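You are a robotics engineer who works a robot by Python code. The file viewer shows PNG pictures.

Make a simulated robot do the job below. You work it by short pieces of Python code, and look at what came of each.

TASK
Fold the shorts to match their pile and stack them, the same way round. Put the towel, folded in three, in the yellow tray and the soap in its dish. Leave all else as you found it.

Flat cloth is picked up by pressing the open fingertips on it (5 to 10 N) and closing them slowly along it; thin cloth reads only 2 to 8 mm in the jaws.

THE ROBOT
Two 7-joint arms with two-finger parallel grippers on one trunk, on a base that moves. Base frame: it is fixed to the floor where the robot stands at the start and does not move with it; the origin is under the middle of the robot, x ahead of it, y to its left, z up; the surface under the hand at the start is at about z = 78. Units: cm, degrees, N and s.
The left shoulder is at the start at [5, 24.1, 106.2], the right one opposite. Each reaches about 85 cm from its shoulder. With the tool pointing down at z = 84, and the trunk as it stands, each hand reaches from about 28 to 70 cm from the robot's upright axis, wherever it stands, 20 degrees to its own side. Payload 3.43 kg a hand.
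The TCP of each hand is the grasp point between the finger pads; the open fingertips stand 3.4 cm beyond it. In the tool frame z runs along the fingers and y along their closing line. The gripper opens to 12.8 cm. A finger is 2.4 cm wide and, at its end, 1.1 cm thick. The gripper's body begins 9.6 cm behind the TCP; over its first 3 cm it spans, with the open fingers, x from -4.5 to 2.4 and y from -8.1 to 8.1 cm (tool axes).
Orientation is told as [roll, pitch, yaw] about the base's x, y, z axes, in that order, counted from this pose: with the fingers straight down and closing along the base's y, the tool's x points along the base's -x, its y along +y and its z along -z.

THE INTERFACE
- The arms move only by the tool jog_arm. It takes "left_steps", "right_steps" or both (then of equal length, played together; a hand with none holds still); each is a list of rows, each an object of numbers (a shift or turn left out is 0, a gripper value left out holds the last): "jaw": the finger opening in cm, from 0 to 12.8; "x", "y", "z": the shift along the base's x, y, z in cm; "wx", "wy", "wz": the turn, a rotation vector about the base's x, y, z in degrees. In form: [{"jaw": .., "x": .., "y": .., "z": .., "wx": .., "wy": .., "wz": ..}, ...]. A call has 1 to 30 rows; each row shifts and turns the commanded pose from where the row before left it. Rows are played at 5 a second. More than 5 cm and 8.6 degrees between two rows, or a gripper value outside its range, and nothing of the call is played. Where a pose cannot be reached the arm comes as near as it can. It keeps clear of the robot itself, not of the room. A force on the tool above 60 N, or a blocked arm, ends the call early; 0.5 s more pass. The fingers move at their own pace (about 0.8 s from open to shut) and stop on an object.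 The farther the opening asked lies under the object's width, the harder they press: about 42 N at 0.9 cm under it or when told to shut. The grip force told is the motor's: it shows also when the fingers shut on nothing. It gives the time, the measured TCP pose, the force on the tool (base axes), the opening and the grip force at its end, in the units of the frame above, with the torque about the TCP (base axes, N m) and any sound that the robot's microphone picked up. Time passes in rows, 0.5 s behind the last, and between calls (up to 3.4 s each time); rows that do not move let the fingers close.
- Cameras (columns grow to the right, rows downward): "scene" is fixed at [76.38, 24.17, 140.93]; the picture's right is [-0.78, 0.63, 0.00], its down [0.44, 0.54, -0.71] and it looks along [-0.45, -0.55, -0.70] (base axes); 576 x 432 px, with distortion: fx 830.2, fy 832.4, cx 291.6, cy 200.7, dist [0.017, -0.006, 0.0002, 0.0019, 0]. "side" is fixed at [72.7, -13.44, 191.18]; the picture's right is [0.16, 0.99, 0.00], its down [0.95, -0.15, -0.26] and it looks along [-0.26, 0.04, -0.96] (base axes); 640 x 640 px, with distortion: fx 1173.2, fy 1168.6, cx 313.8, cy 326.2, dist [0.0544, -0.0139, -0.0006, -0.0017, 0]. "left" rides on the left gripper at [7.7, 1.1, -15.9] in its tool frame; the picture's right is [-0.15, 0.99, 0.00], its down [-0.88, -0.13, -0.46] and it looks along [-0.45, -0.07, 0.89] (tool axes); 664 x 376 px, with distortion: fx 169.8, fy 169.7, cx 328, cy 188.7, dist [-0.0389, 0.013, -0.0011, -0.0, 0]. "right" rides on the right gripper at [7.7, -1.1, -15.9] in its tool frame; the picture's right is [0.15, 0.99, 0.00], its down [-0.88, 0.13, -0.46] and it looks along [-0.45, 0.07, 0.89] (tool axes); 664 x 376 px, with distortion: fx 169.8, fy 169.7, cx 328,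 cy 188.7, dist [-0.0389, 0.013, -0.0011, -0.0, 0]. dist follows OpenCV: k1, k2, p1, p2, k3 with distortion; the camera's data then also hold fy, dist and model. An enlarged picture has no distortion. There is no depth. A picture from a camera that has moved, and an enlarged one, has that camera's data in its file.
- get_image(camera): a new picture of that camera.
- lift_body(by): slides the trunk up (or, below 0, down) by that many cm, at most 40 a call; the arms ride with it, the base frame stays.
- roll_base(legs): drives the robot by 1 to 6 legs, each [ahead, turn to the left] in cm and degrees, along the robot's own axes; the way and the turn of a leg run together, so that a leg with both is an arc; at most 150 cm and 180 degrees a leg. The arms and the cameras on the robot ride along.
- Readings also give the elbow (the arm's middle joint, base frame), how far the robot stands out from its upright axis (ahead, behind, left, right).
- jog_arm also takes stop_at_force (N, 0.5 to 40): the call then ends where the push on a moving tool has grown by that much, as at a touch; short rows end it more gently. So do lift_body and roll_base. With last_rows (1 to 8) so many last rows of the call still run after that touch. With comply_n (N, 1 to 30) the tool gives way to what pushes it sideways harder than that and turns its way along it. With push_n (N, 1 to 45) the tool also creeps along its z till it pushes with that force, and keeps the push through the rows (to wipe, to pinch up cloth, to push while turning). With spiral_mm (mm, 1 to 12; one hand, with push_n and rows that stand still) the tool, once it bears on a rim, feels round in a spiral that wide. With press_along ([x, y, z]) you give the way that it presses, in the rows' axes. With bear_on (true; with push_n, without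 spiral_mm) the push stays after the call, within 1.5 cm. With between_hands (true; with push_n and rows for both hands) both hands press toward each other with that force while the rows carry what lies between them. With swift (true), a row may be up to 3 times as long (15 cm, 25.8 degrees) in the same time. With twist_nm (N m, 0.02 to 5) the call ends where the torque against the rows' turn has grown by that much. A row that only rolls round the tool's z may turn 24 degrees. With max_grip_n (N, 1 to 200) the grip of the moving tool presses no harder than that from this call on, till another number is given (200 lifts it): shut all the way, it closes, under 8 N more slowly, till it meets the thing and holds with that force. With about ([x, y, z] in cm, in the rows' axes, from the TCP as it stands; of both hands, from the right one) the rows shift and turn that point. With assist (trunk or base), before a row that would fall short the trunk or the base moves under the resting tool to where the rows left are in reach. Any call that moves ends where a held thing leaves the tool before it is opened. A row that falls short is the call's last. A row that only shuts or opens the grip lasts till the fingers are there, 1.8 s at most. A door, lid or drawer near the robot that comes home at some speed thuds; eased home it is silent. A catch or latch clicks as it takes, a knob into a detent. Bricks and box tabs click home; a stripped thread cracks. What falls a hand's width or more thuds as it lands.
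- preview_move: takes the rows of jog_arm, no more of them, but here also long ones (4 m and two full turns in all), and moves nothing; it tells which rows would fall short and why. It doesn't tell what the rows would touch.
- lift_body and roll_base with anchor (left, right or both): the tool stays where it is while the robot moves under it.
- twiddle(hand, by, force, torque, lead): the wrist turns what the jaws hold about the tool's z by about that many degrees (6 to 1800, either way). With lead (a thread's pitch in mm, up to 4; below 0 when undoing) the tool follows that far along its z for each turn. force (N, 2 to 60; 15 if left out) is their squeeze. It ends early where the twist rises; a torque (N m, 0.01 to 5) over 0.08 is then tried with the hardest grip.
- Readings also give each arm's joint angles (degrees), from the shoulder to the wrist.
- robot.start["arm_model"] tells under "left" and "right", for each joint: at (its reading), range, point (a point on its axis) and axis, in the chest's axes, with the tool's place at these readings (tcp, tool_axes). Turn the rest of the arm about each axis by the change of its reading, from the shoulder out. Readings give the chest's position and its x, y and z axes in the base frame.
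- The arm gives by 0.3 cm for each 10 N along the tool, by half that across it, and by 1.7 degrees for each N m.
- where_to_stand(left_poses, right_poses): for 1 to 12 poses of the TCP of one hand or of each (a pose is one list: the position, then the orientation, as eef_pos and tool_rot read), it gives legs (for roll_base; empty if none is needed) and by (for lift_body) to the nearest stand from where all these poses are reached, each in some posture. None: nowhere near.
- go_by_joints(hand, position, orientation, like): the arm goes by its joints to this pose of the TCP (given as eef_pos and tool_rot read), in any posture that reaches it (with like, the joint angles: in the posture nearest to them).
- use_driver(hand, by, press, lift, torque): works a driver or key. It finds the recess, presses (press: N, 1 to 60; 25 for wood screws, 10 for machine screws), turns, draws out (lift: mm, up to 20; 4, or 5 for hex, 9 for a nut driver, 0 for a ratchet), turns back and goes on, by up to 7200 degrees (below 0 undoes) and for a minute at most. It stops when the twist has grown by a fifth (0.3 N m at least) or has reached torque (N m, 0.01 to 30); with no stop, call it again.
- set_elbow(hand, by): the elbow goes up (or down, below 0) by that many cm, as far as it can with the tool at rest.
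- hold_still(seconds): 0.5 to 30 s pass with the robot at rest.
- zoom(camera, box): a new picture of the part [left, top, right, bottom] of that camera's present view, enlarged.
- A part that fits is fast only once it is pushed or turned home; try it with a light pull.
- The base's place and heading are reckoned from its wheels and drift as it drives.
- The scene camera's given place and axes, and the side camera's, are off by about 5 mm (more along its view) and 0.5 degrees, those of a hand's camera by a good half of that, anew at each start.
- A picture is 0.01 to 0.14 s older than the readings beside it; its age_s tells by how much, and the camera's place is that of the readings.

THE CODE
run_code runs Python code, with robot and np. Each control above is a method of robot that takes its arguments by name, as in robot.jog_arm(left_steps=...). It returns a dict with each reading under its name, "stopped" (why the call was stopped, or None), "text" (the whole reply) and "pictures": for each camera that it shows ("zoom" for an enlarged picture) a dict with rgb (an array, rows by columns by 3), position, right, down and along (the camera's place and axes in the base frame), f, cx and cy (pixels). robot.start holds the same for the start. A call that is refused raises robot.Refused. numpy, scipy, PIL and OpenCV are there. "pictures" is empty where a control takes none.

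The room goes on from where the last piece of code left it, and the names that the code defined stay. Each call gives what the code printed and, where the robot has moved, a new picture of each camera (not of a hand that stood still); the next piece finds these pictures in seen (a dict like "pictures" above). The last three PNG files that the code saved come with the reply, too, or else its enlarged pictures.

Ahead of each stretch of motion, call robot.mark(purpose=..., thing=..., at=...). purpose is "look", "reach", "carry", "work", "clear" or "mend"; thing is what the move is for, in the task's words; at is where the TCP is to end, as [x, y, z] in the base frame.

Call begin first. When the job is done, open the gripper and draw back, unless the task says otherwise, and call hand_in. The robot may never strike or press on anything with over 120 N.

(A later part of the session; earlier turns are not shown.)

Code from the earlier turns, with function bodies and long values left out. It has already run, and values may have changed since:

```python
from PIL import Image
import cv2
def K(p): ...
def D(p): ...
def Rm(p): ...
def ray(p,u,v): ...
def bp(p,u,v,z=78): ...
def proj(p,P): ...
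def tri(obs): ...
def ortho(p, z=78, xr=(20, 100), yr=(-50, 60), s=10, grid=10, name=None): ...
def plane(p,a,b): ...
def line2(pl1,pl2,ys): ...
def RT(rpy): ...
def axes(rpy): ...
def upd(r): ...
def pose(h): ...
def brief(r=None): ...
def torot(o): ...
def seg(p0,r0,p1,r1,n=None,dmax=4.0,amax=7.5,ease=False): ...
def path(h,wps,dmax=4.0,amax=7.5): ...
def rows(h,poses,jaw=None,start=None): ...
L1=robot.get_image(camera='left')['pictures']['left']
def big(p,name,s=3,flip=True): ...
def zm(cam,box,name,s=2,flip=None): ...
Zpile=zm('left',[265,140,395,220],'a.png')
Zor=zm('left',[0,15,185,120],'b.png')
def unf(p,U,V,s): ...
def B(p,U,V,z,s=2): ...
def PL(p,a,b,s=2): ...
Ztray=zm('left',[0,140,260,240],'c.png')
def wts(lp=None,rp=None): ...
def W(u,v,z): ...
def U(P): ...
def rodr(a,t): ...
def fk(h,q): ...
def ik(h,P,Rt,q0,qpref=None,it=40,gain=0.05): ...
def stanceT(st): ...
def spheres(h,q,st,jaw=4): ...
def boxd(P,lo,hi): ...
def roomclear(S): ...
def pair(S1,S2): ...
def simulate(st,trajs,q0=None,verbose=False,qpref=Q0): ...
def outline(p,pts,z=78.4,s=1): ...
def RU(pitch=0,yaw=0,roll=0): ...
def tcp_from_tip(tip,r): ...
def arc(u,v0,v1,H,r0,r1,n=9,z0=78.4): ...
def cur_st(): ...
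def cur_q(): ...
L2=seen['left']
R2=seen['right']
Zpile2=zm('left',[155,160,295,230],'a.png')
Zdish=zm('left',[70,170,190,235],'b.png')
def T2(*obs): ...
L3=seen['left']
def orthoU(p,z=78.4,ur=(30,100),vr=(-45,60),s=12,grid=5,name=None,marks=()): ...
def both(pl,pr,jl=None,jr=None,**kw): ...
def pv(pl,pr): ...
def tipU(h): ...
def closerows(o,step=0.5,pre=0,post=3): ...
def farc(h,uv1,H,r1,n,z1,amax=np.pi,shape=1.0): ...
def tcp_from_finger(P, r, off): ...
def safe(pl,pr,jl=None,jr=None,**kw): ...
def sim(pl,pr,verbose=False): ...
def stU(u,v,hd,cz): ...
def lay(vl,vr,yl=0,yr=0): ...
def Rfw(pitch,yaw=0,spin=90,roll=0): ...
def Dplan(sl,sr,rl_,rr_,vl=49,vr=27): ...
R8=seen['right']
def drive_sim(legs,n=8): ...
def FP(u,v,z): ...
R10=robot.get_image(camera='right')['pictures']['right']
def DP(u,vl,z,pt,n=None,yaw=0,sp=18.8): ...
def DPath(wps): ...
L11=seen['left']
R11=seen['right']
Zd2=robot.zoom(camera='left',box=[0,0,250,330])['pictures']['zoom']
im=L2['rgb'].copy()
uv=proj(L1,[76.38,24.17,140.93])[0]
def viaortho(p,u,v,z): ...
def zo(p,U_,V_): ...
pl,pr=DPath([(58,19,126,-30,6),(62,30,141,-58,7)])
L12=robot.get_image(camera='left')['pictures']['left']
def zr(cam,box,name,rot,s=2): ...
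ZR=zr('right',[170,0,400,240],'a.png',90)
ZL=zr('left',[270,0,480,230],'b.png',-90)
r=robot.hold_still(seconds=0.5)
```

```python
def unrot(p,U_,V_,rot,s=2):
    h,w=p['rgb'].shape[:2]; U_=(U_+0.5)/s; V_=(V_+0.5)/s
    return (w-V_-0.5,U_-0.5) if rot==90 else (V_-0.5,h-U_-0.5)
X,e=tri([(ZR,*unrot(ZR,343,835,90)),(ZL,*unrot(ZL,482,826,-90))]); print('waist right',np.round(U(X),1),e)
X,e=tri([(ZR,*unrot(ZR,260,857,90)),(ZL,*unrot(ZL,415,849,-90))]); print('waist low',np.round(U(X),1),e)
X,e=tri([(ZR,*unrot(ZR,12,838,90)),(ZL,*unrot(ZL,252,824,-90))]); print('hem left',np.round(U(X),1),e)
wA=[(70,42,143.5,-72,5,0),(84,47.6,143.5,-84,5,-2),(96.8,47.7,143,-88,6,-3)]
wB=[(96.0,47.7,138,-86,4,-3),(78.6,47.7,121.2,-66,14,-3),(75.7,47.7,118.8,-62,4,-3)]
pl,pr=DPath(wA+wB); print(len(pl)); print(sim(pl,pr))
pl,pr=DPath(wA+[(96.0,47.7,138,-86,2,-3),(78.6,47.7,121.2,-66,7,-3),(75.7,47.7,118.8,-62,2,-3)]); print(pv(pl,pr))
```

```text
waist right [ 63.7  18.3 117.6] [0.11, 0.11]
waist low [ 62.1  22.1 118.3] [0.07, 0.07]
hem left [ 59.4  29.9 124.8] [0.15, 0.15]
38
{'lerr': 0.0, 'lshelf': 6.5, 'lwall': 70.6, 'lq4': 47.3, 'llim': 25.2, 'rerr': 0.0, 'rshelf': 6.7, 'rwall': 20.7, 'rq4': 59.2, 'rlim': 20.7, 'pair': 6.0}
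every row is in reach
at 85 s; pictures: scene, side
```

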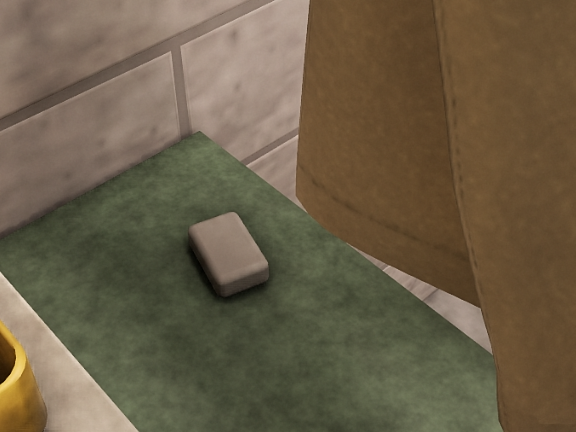

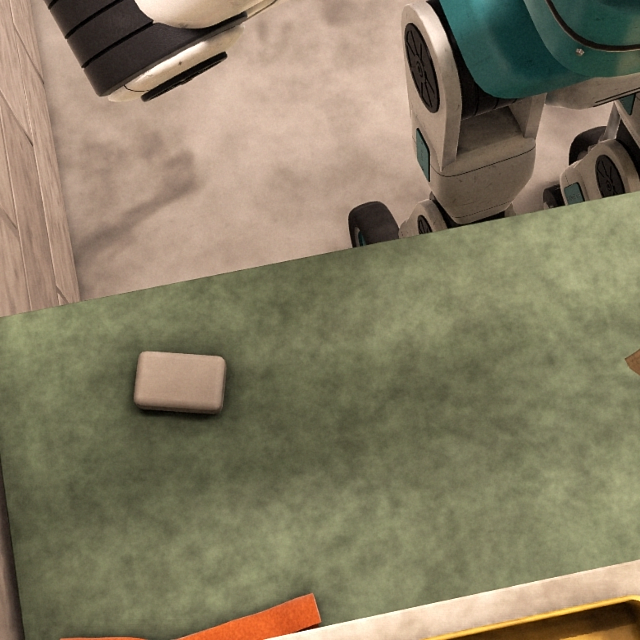

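```python
pl,pr=DPath([(70,42,143.5,-72,5,0),(84,47.6,143.5,-84,6,-2),(95,47.7,143,-88,5,-3),(98.8,47.7,142,-88,4,-3)])
print(sim(pl,pr))
r=safe(pl,pr)
print(tipU('left'),tipU('right'))
ZR=zr('right',[130,0,400,260],'a.png',90); ZL=zr('left',[270,0,520,250],'b.png',-90)
```

```text
{'lerr': 0.0, 'lshelf': 21.2, 'lwall': 70.6, 'lq4': 38.2, 'llim': 25.2, 'rerr': 0.0, 'rshelf': 21.2, 'rwall': 20.7, 'rq4': 53.4, 'rlim': 20.7, 'pair': 6.0}
t=89.8 stopped=None base=[15.27, 26.41, 10.1] chest=[15.33, 26.25, 121.74] out=[86.0, 28.0, 37.0, 34.0]
  left: [93.55, 53.28, 142.07] [-88.3, 0.4, 78.1] F=[0.0, -0.5, 1.9] open=0.68 grip=17.8 elbow=[42.5, 62.6, 132.8] q=[111.4, 16.3, -91.3, 38.4, -83.7, 20.7, -86.7]
  right: [93.44, 33.03, 142.11] [88.1, 0.8, -77.9] F=[-2.0, 1.5, 0.5] open=0.61 grip=27.9 elbow=[52.7, 5.1, 134.8] q=[115.2, 9.9, -94.5, 54.1, -142.8, 46.5, -21.1]
  >> left joints allow a turn about the tool's z of: [80.0, -320.0] | right joints allow a turn about the tool's z of: [210.0, -170.0]
[ 99.33  47.78 141.97] [ 98.3   28.98 142.  ]
at 91 s; pictures: scene, right, left, side, a.png, b.png
```

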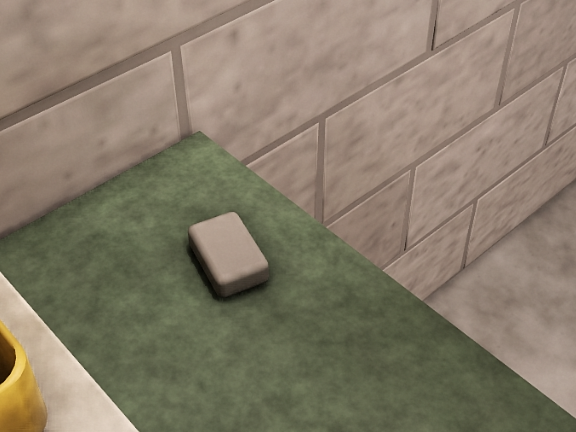

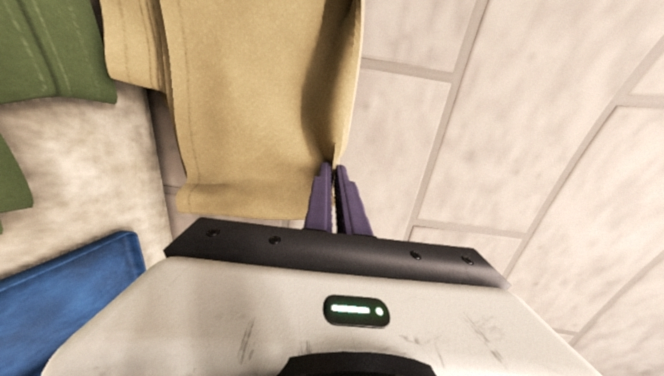

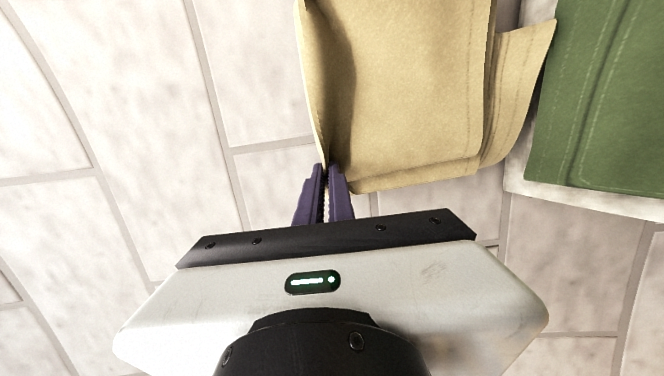

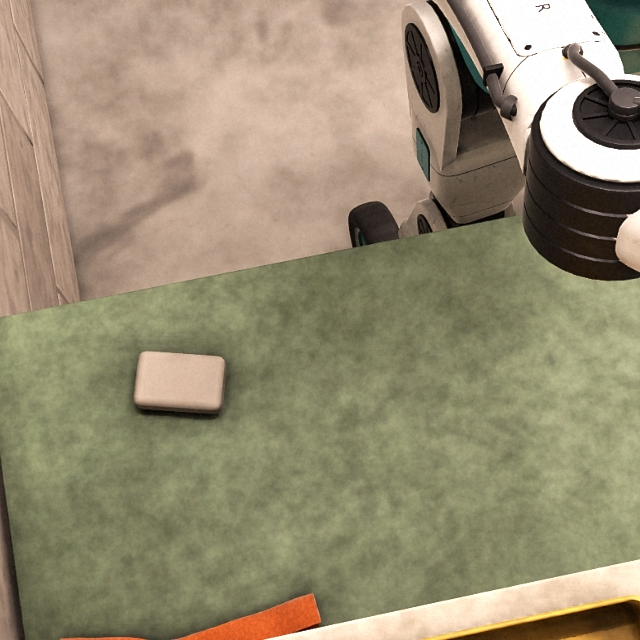

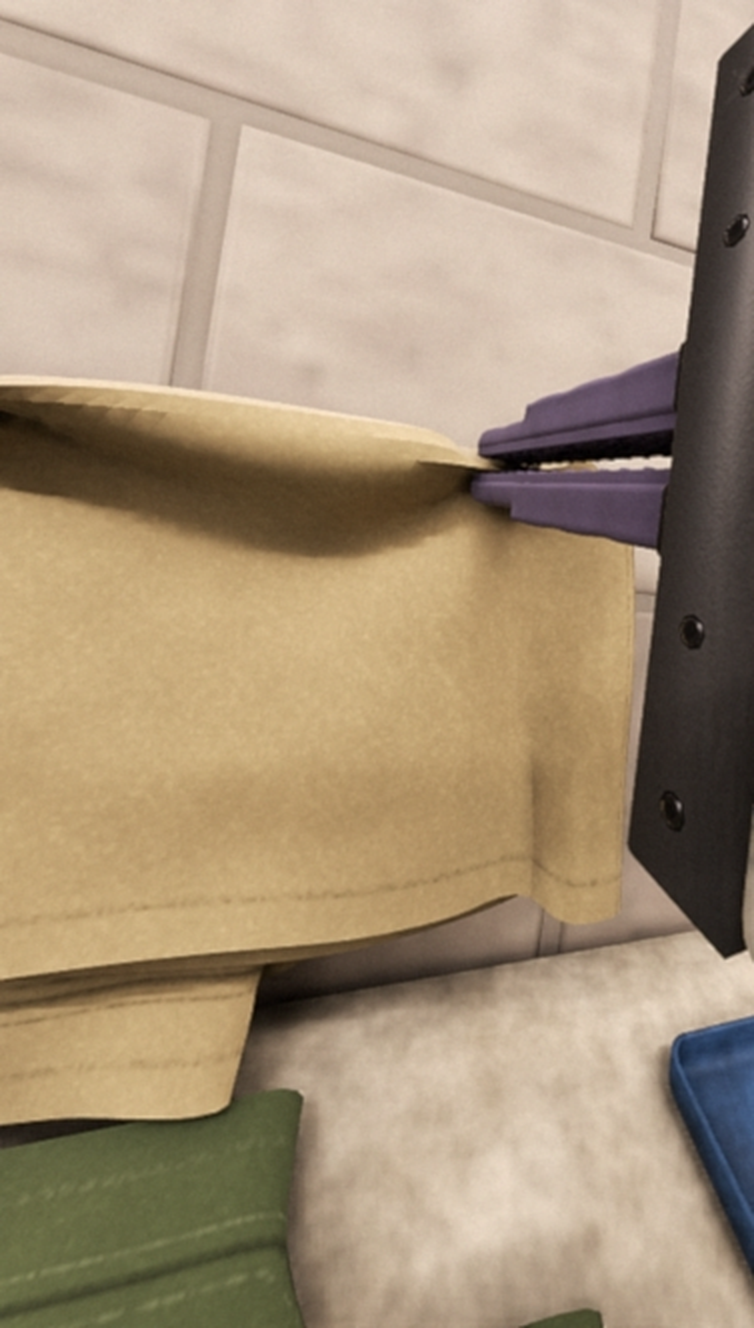

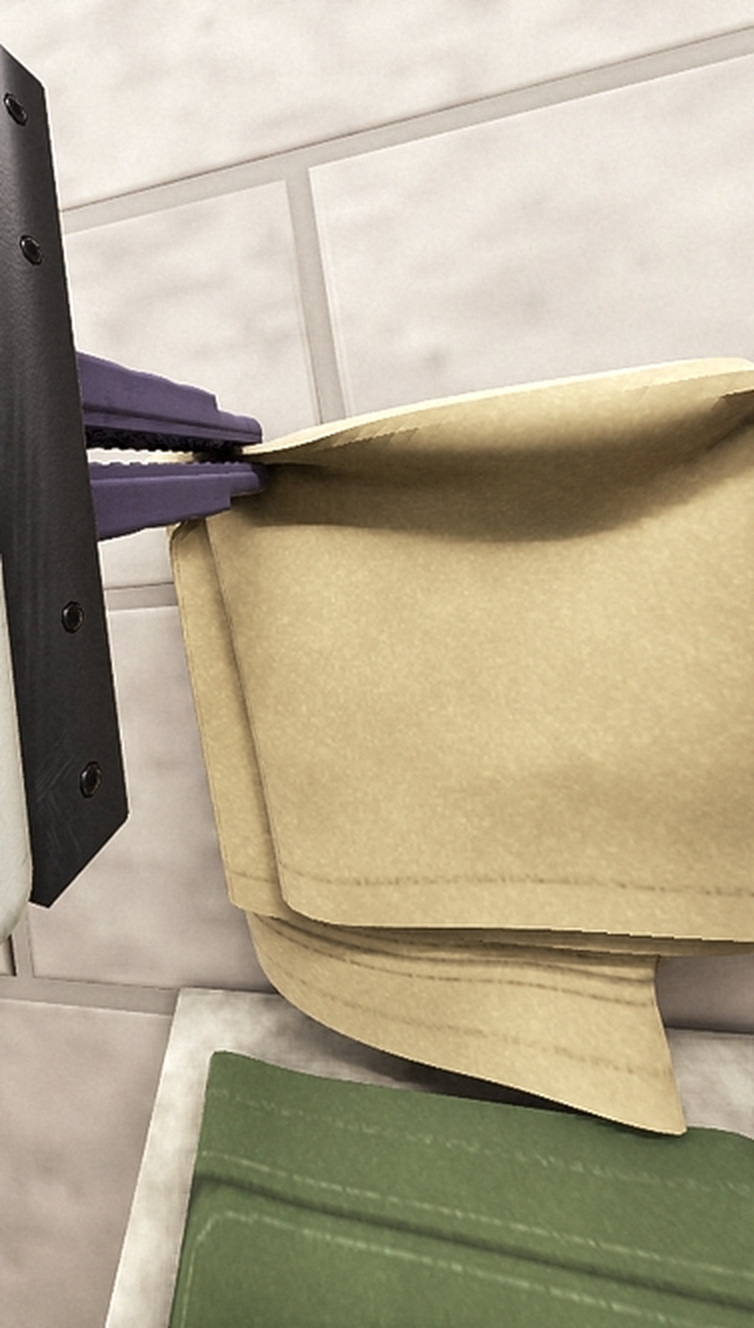

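```python
for nm,a,b in [('my waist right',(222,1110),(684,1133)),('my hem mid',None,None)]:
    if a: X,e=tri([(ZR,*unrot(ZR,*a,90)),(ZL,*unrot(ZL,*b,-90))]); print(nm,np.round(U(X),1),e)
for z in (116,116.8):
    print(z,'pile waist R',np.round(U(bp(ZR,*unrot(ZR,300,1094,90),z)),1),'pile waist L',np.round(U(bp(ZL,*unrot(ZL,217,1052,-90),z)),1),np.round(U(bp(ZL,*unrot(ZL,172,1325,-90),z)),1),'hem',np.round(U(bp(ZR,*unrot(ZR,598,1312,90),z-0.6)),1))
print('shelf back left',np.round(U(bp(ZL,*unrot(ZL,179,990,-90),113.2)),1))
X,e=tri([(ZR,*unrot(ZR,300,1094,90)),zo(Zpile,822,175),viaortho(Zd2,102.6,34.6,114.8)]); print(np.round(U(X),1),e)
X,e=tri([(ZL,*unrot(ZL,217,1052,-90)),zo(Zpile,388,201)]); print(np.round(U(X),1),e)
for z in (118,119,120):print('my waist left',z,np.round(U(bp(ZL,*unrot(ZL,290,1010,-90),z)),1))
```

```text
my waist right [ 97.7  36.1 118.4] [0.23, 0.23]
116 pile waist R [ 99.4  33.6 116. ] pile waist L [100.9  52.3 116. ] [ 93.7  52.5 116. ] hem [ 92.1  23.4 115.4]
116.8 pile waist R [ 98.7  33.6 116.8] pile waist L [100.2  52.  116.8] [ 93.2  52.3 116.8] hem [ 91.6  23.7 116.2]
shelf back left [106.2  55.6 113.2]
[ 99.8  33.3 115.7] [0.27, 0.18, 0.14]
[101.2  52.5 115.7] [0.21, 0.21]
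my waist left 118 [101.1  48.7 118. ]
my waist left 119 [100.1  48.6 119. ]
my waist left 120 [ 99.2  48.4 120. ]
at 91 s; pictures: none, as the robot has not moved
```

```python
pl,pr=DPath([(98.3,47.6,139.3,-87,2,-3),(95.6,47.6,133,-84,5,-3),(87,47.6,126.8,-75,7,-3)])
r=safe(pl,pr)
ZR=zr('right',[100,0,400,260],'a.png',90); ZL=zr('left',[270,0,560,250],'b.png',-90)
```

```text
t=96.3 stopped=None base=[15.27, 26.41, 10.1] chest=[15.31, 26.26, 121.69] out=[74.0, 28.0, 50.0, 40.0]
  left: [81.86, 52.51, 127.67] [-75.3, 3.2, 77.9] F=[0.0, 1.0, 2.1] open=0.68 grip=17.4 elbow=[34.4, 73.8, 131.4] q=[114.5, 42.0, -103.4, 90.4, -123.9, 29.5, -32.4]
  right: [81.76, 32.19, 127.69] [75.6, 2.6, -78.7] F=[-2.5, 3.3, 0.3] open=0.61 grip=28.0 elbow=[53.1, -2.0, 132.7] q=[112.5, 23.3, -96.7, 95.6, -143.8, 70.3, -3.1]
  >> left joints allow a turn about the tool's z of: [210.0, -270.0] | right joints allow a turn about the tool's z of: [200.0, -200.0]
at 97 s; pictures: scene, right, left, side, a.png, b.png
```

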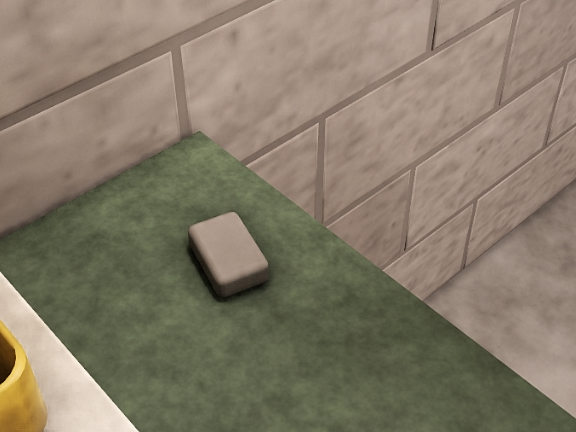

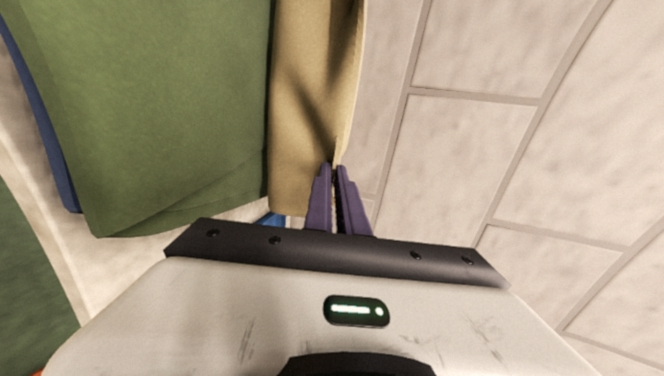

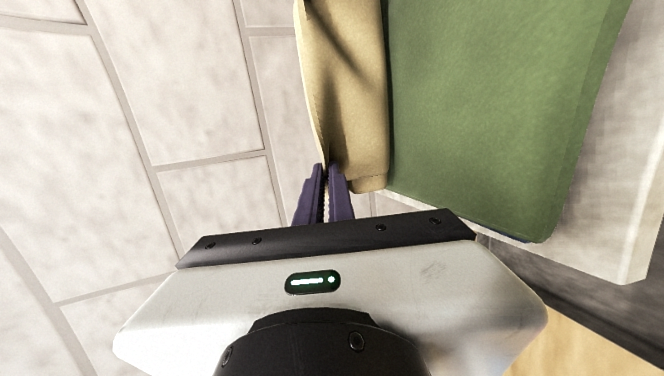

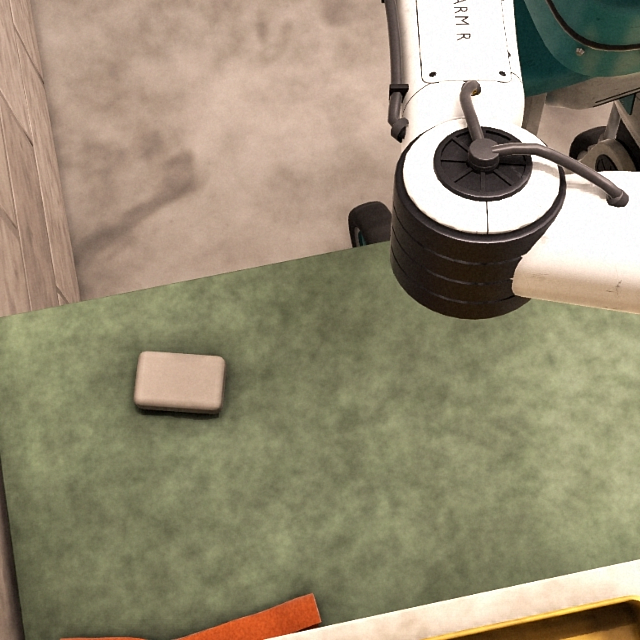

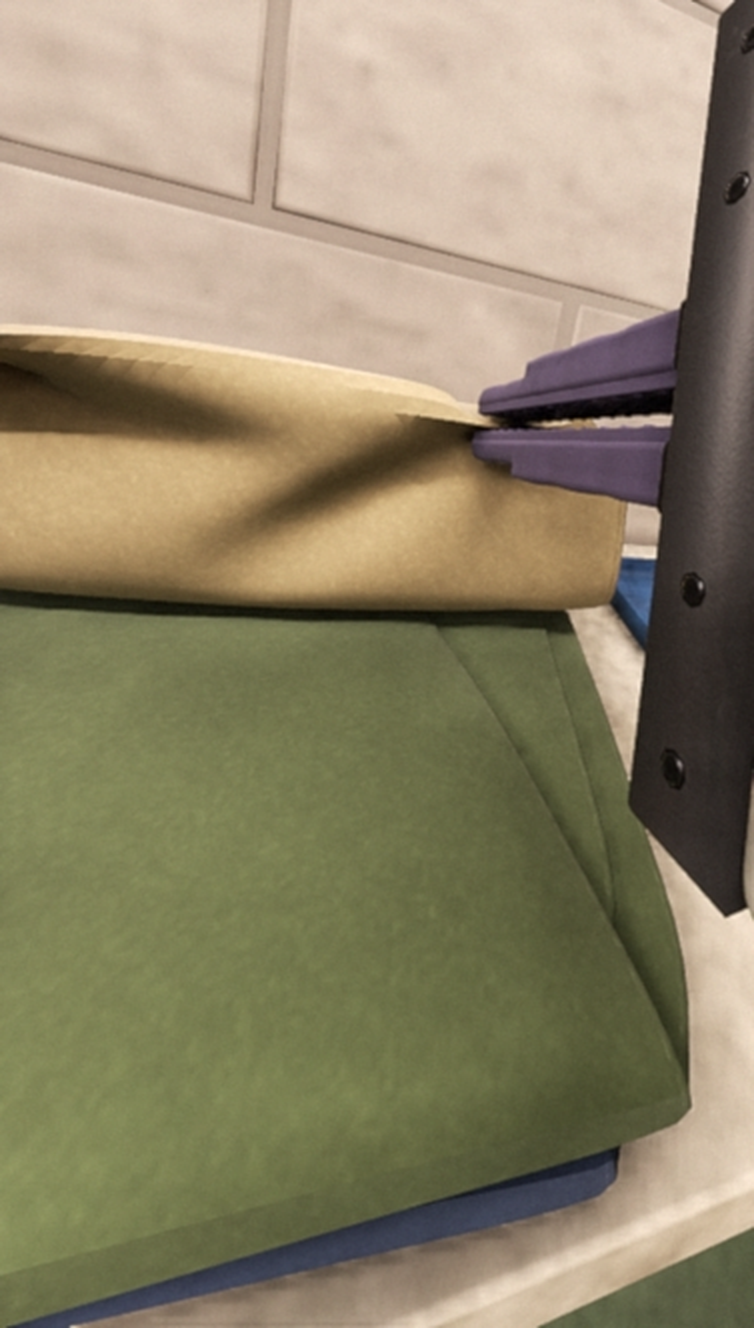

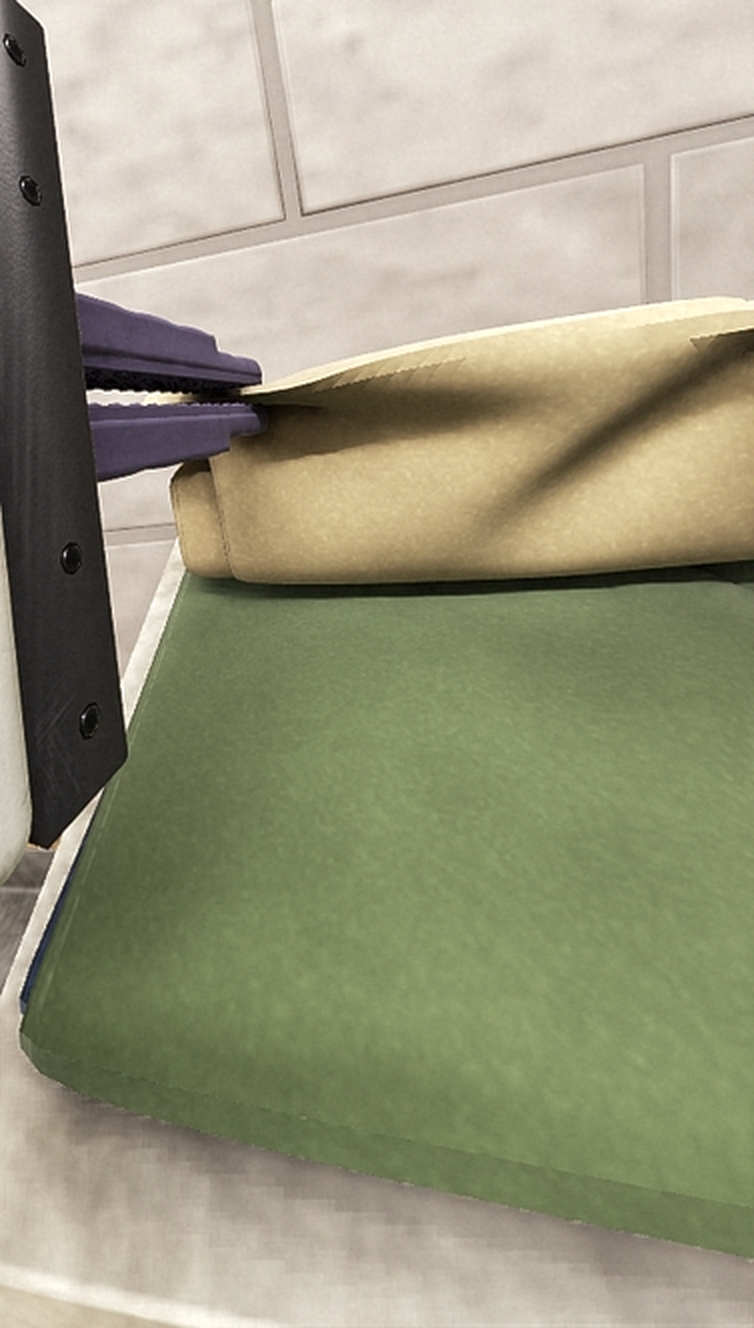

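```python
print('front L',np.round(U(bp(ZL,*unrot(ZL,25,1050,-90),115.8)),1),np.round(U(bp(ZL,*unrot(ZL,750,1255,-90),115.6)),1),'front R',np.round(U(bp(ZR,*unrot(ZR,685,1118,90),115.6)),1))
pl,pr=DPath([(79,47.5,121.5,-66,7,-3),(75.9,47.5,118.9,-60,5,-3)])
print(sim(pl,pr))
r=safe(pl,pr); print(tipU('left'),tipU('right'))
ZR=zr('right',[160,0,420,260],'a.png',90); ZL=zr('left',[250,0,500,250],'b.png',-90)
```

```text
front L [ 74.2  53.1 115.8] [ 73.1  40.4 115.6] front R [ 72.   25.3 115.6]
{'lerr': 0.0, 'lshelf': 6.8, 'lwall': 86.6, 'lq4': 93.5, 'llim': 40.0, 'rerr': 0.0, 'rshelf': 6.9, 'rwall': 33.0, 'rq4': 97.8, 'rlim': 23.6, 'pair': 6.1}
t=99.5 stopped=None base=[15.27, 26.41, 10.1] chest=[15.33, 26.24, 121.71] out=[63.0, 28.0, 54.0, 41.0]
  left: [71.08, 51.81, 120.6] [-60.6, 5.9, 79.8] F=[1.4, 0.9, 3.1] open=0.66 grip=17.0 elbow=[29.3, 77.3, 130.9] q=[118.7, 53.2, -105.2, 112.8, -115.3, 44.2, -30.6]
  right: [71.14, 31.64, 120.6] [60.6, 5.9, -79.9] F=[-1.6, 1.7, 1.9] open=0.58 grip=27.5 elbow=[52.9, -3.1, 132.5] q=[112.3, 25.5, -93.5, 113.3, -129.9, 83.4, 5.5]
  >> left joints allow a turn about the tool's z of: [160.0, -210.0] | right joints allow a turn about the tool's z of: [200.0, -210.0]
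[ 76.37  47.44 118.94] [ 75.52  28.67 118.94]
at 100 s; pictures: scene, right, left, side, a.png, b.png
```

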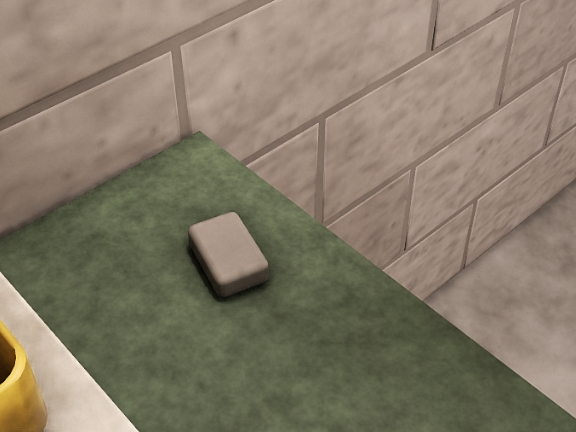

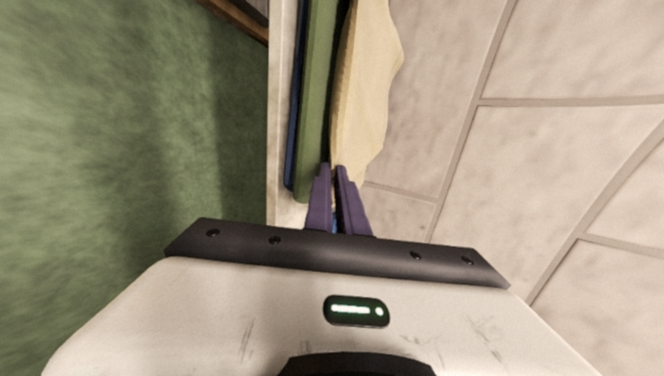

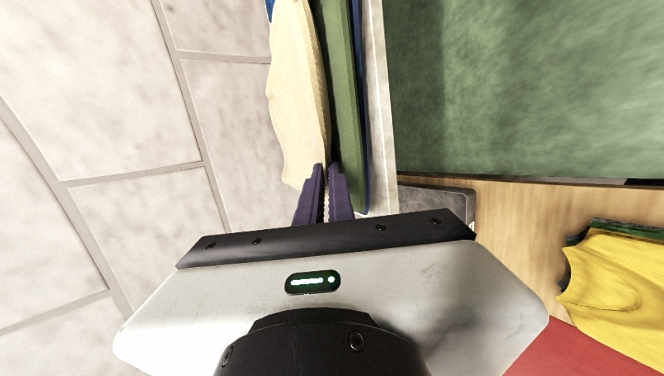

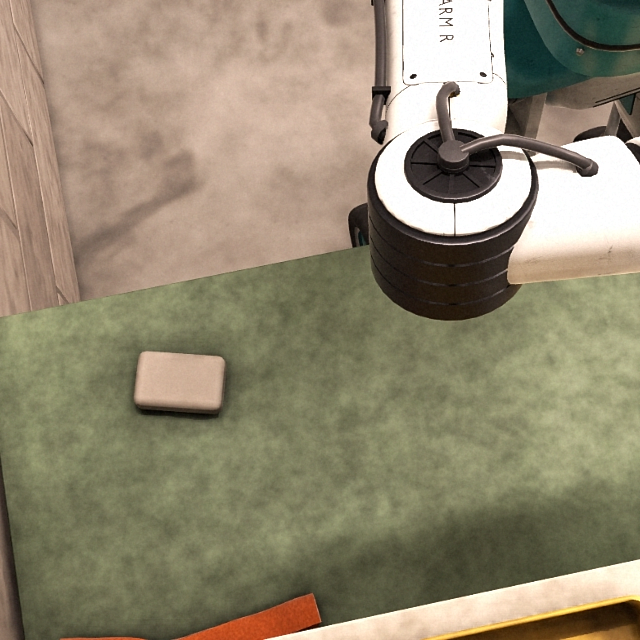

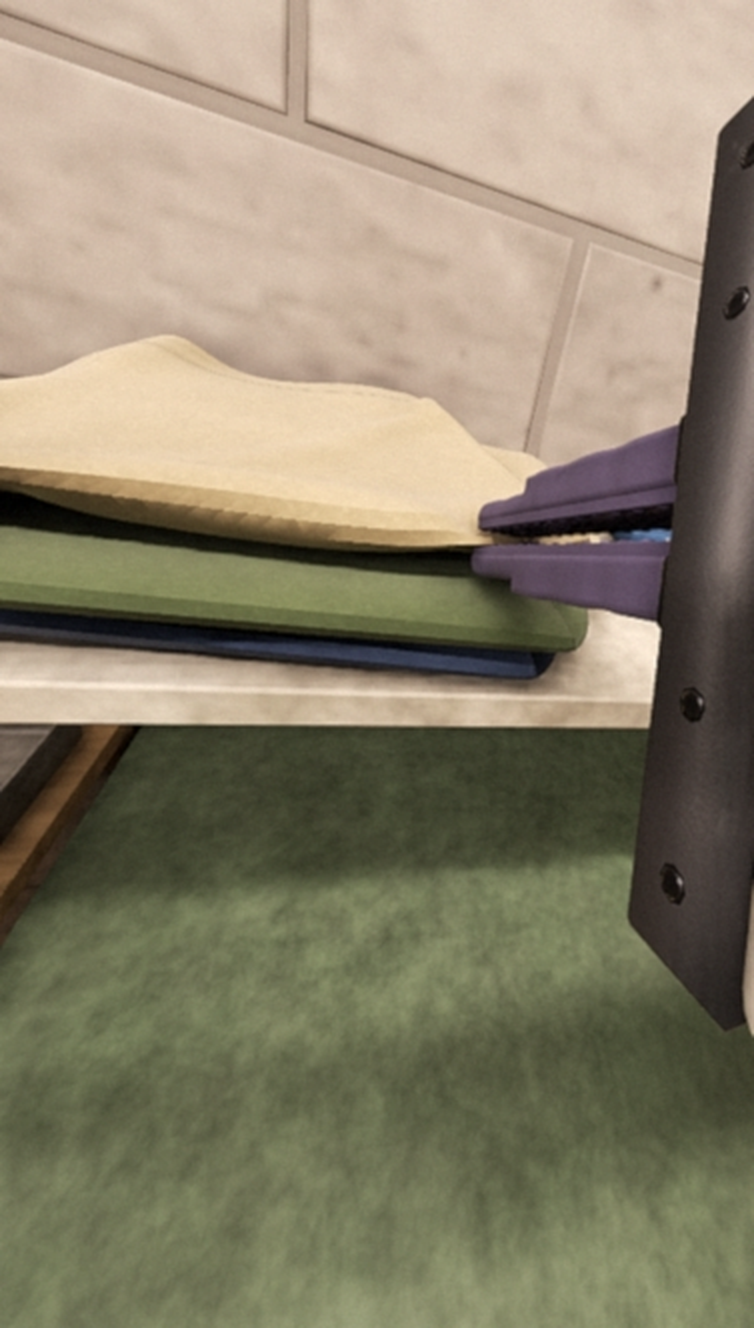

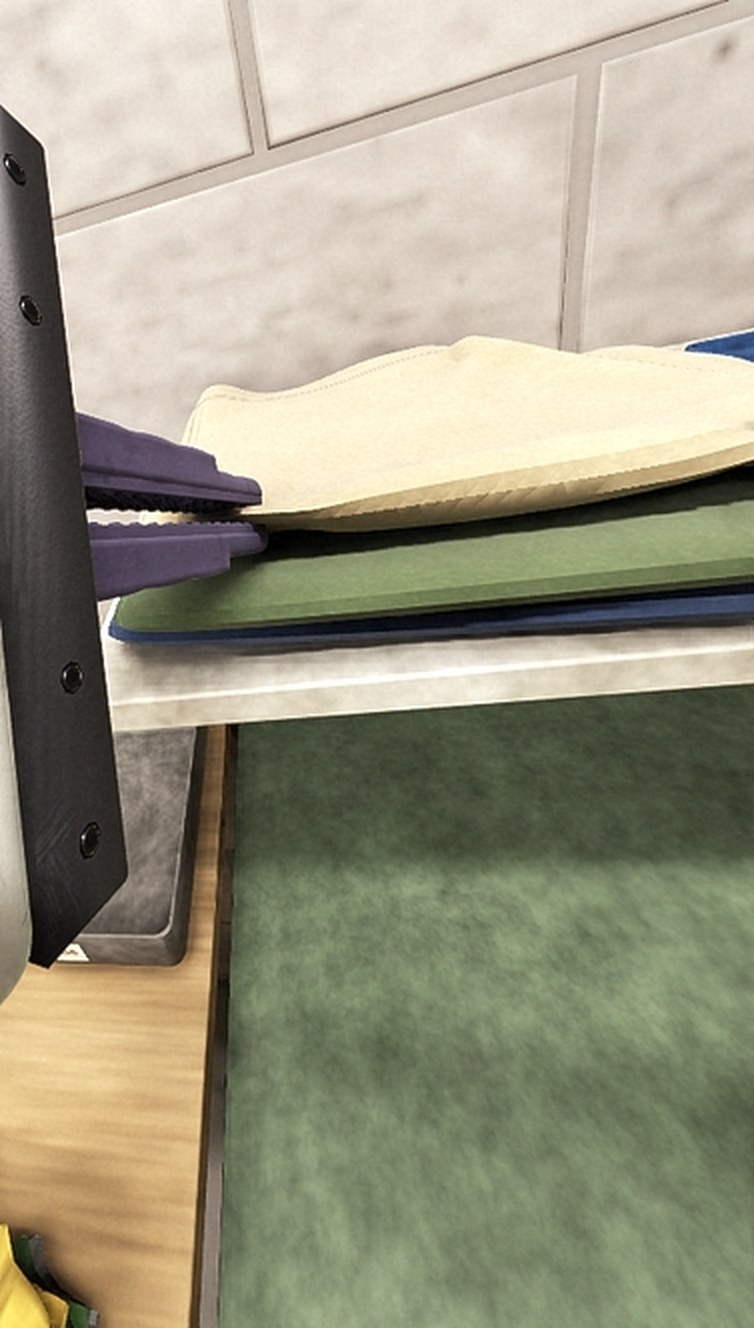

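```python
robot.mark(purpose='clear',thing='shorts on their pile',at=list(DP(60,44,130,-45)[0][0]))
a,b=DPath([(75.9,47.5,119.1,-60,1,-3),(75.9,47.5,119.2,-60,2,-3),(70,47.5,119.6,-60,4,-3),(64,45,125,-52,3,-2),(61,42,131,-45,3,0)])
jw=[2.8]*7+[4,5,6,7,7,7]
r=safe(a,b,jl=jw,jr=jw)
L13=robot.get_image(camera='left')['pictures']['left']; R13=robot.get_image(camera='right')['pictures']['right']
ZR=zr('right',[200,0,460,260],'a.png',90); ZL=zr('left',[220,0,470,250],'b.png',-90)
i1=orthoU(L13,z=117.3,ur=(66,106),vr=(14,60),s=15); i2=orthoU(R13,z=117.3,ur=(66,106),vr=(14,60),s=15); Image.fromarray(np.hstack([i1,i2])).save('c.png')
```

```text
t=103.3 stopped=None base=[15.27, 26.41, 10.1] chest=[15.3, 26.23, 121.71] out=[50.0, 28.0, 51.0, 46.0]
  left: [56.47, 45.57, 133.31] [-45.8, 8.5, 83.9] F=[-0.7, 1.0, 1.3] open=6.97 grip=0.1 elbow=[25.9, 74.4, 139.4] q=[141.6, 47.0, -92.0, 113.5, -76.4, 75.2, -30.2]
  right: [57.45, 25.25, 133.33] [45.4, 8.8, -78.8] F=[-2.0, 0.7, 0.3] open=7.03 grip=0.0 elbow=[48.1, -7.7, 138.7] q=[127.3, 32.6, -69.7, 114.3, -89.0, 100.5, -3.6]
  >> left joints allow a turn about the tool's z of: [140.0, -210.0] | right joints allow a turn about the tool's z of: [170.0, -160.0]
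at 103 s; pictures: scene, right, left, side, a.png, b.png, c.png
```

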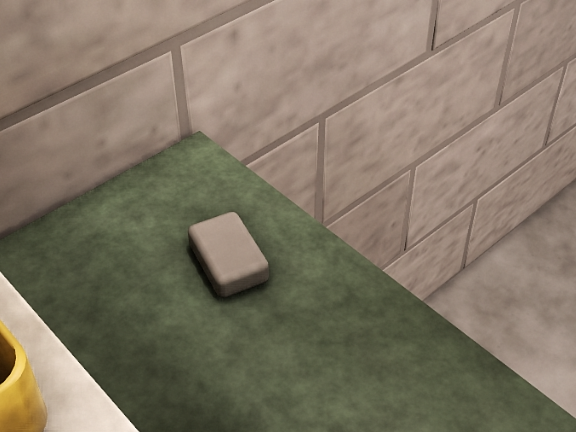

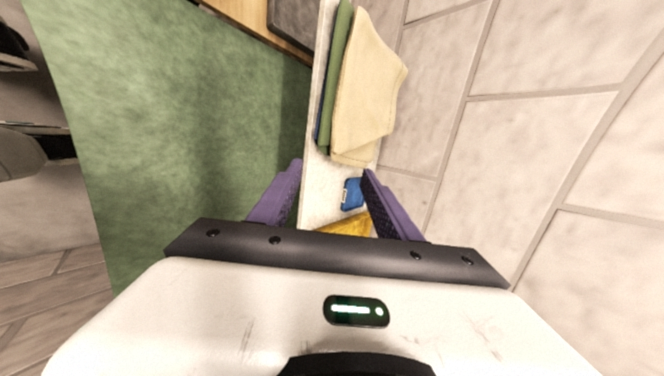

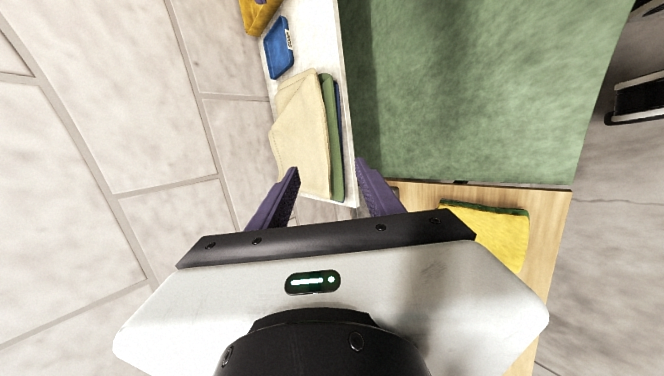

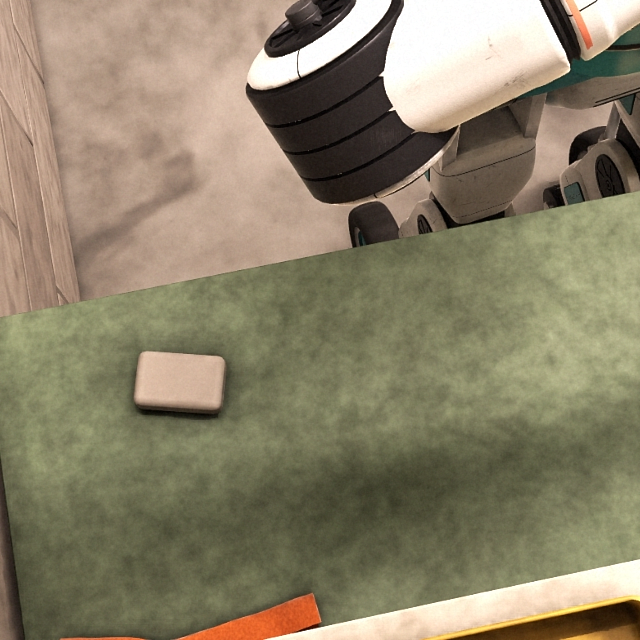

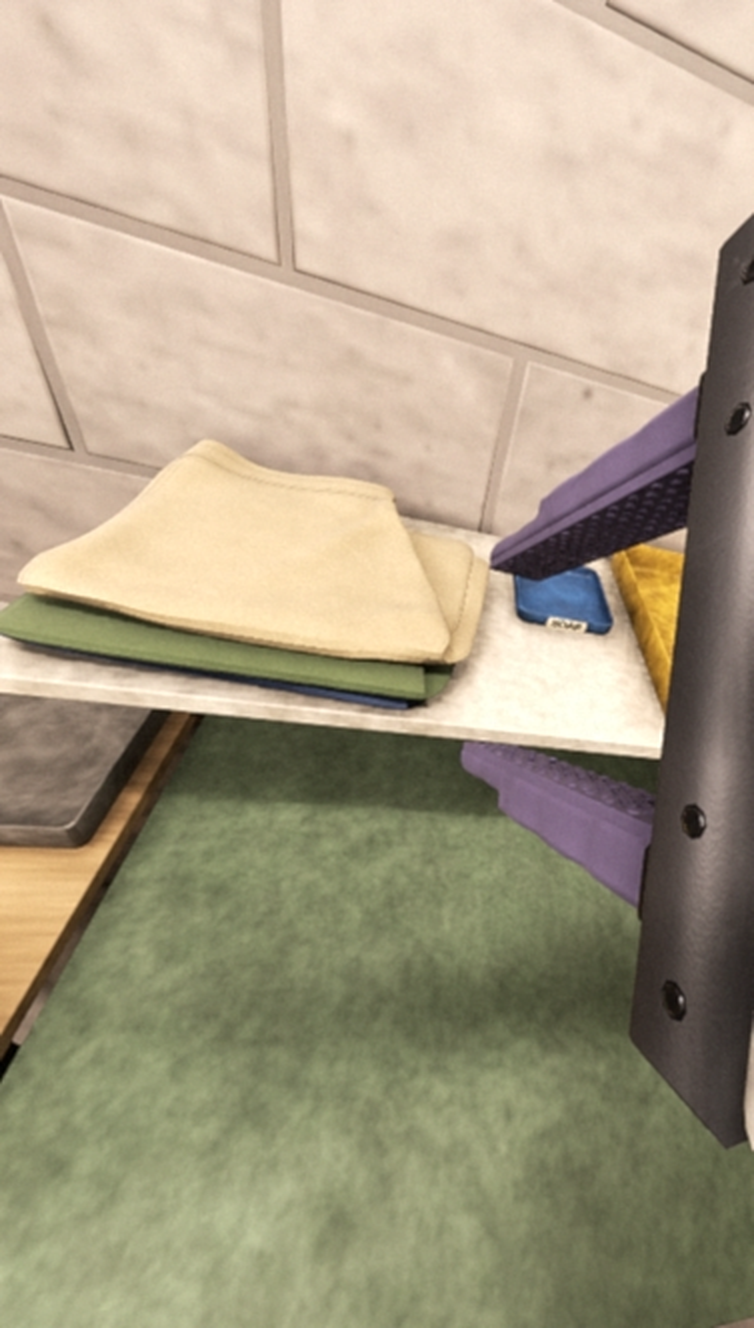

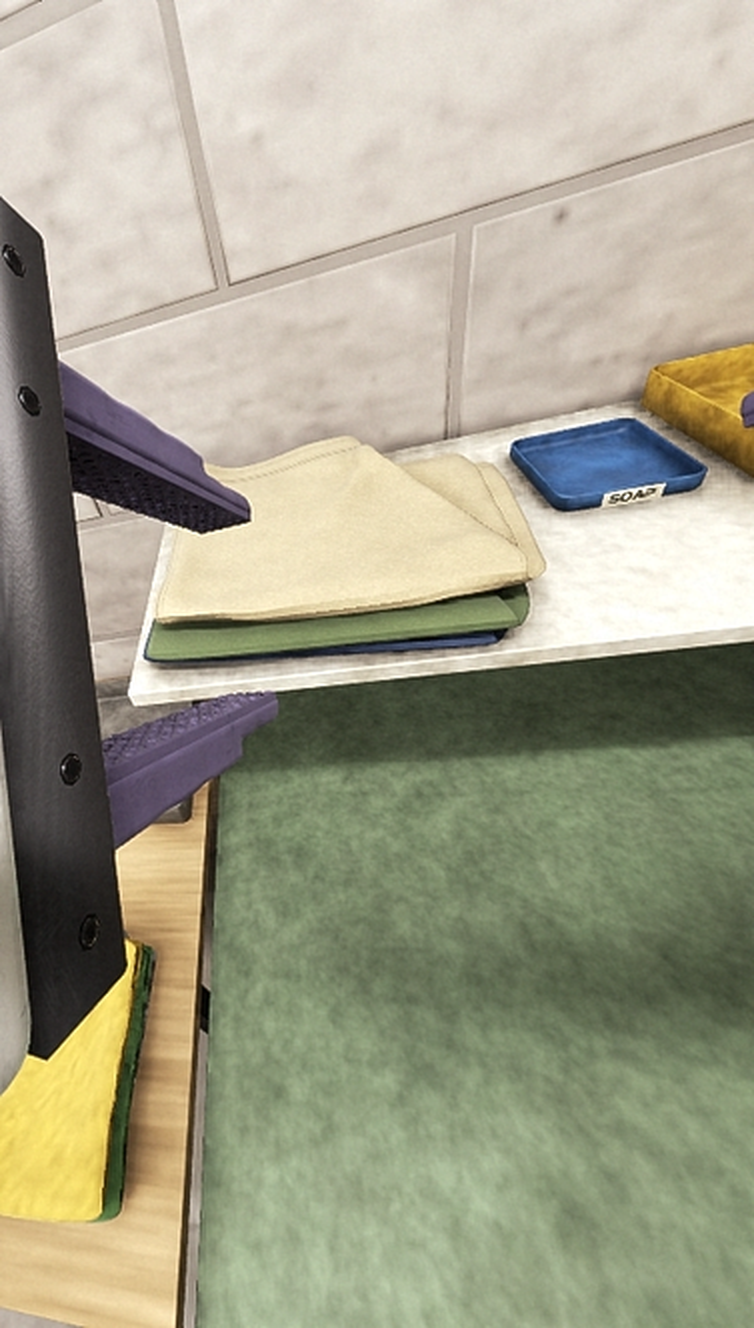

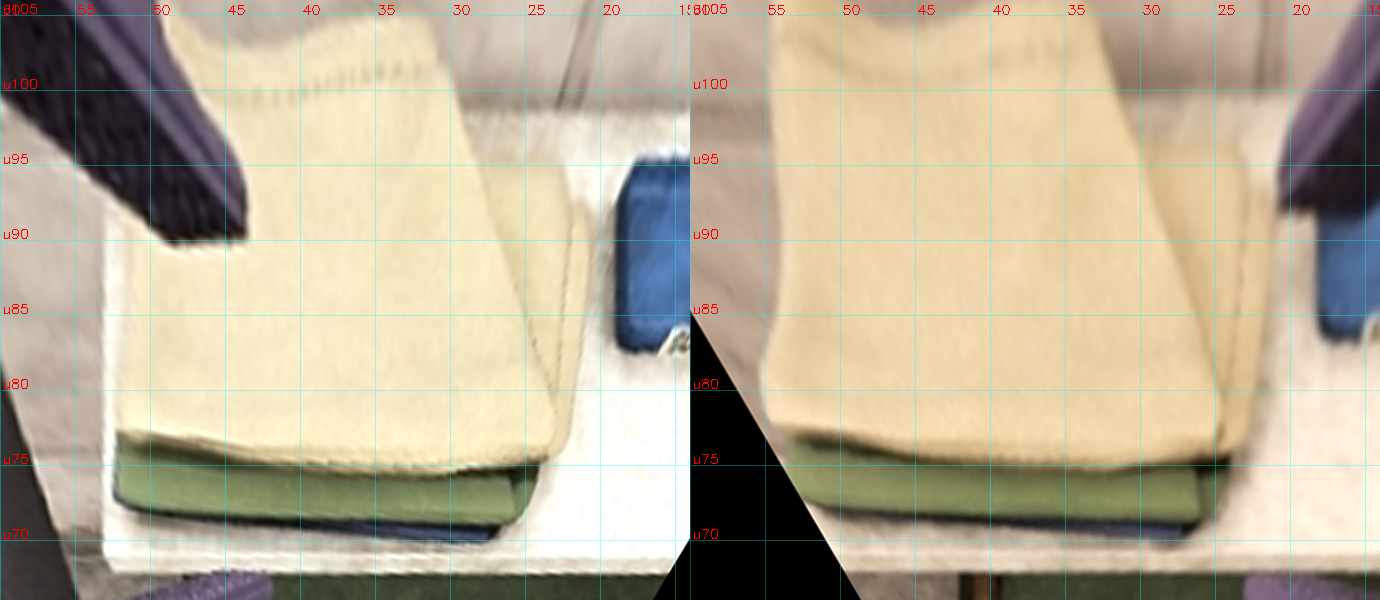

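```python
for nm,a,b in [('waist R',(389,488),(352,438)),('fold L',(19,580),(157,617)),('fold R',(460,661),(535,579)),('hem',(470,545),(462,457)),('green FL',(2,632),(149,652))]:
    X,e=tri([(ZR,*unrot(ZR,*a,90)),(ZL,*unrot(ZL,*b,-90))]); print(nm,np.round(U(X),1),e)
# towel near end, from the earlier views
sd=robot.get_image(camera='side')['pictures']['side']
Zs=robot.zoom(camera='side',box=[30,520,350,640])['pictures']['zoom']; big(Zs,'a.png',2,False)
for nm,p in (('R2',R2),('R10',R10),('R8',R8)): print(nm,np.round(U(p['position']),1))
i1=orthoU(R2,z=79.5,ur=(58,95),vr=(-47,-10),s=18); i2=orthoU(R8,z=79.5,ur=(58,95),vr=(-47,-10),s=18); Image.fromarray(np.hstack([i1,i2])).save('b.png')
i1=orthoU(Zor,z=79.5,ur=(58,95),vr=(-47,-10),s=18); i2=orthoU(R10,z=79.5,ur=(58,95),vr=(-47,-10),s=18); Image.fromarray(np.hstack([i1,i2])).save('c.png')
```

```text
waist R [ 96.5  32.4 121.2] [0.49, 0.49]
fold L [ 72.4  49.8 121.9] [0.21, 0.21]
fold R [ 75.2  23.5 117.8] [0.33, 0.33]
hem [ 91.9  23.4 119.1] [0.47, 0.47]
green FL [ 71.8  51.5 118.5] [0.13, 0.13]
R2 [ 44.7   0.7 109.6]
R10 [ 48.5 -13.8 100. ]
R8 [ 50.   14.2 107.6]
at 103 s; pictures: a.png, b.png, c.png
```

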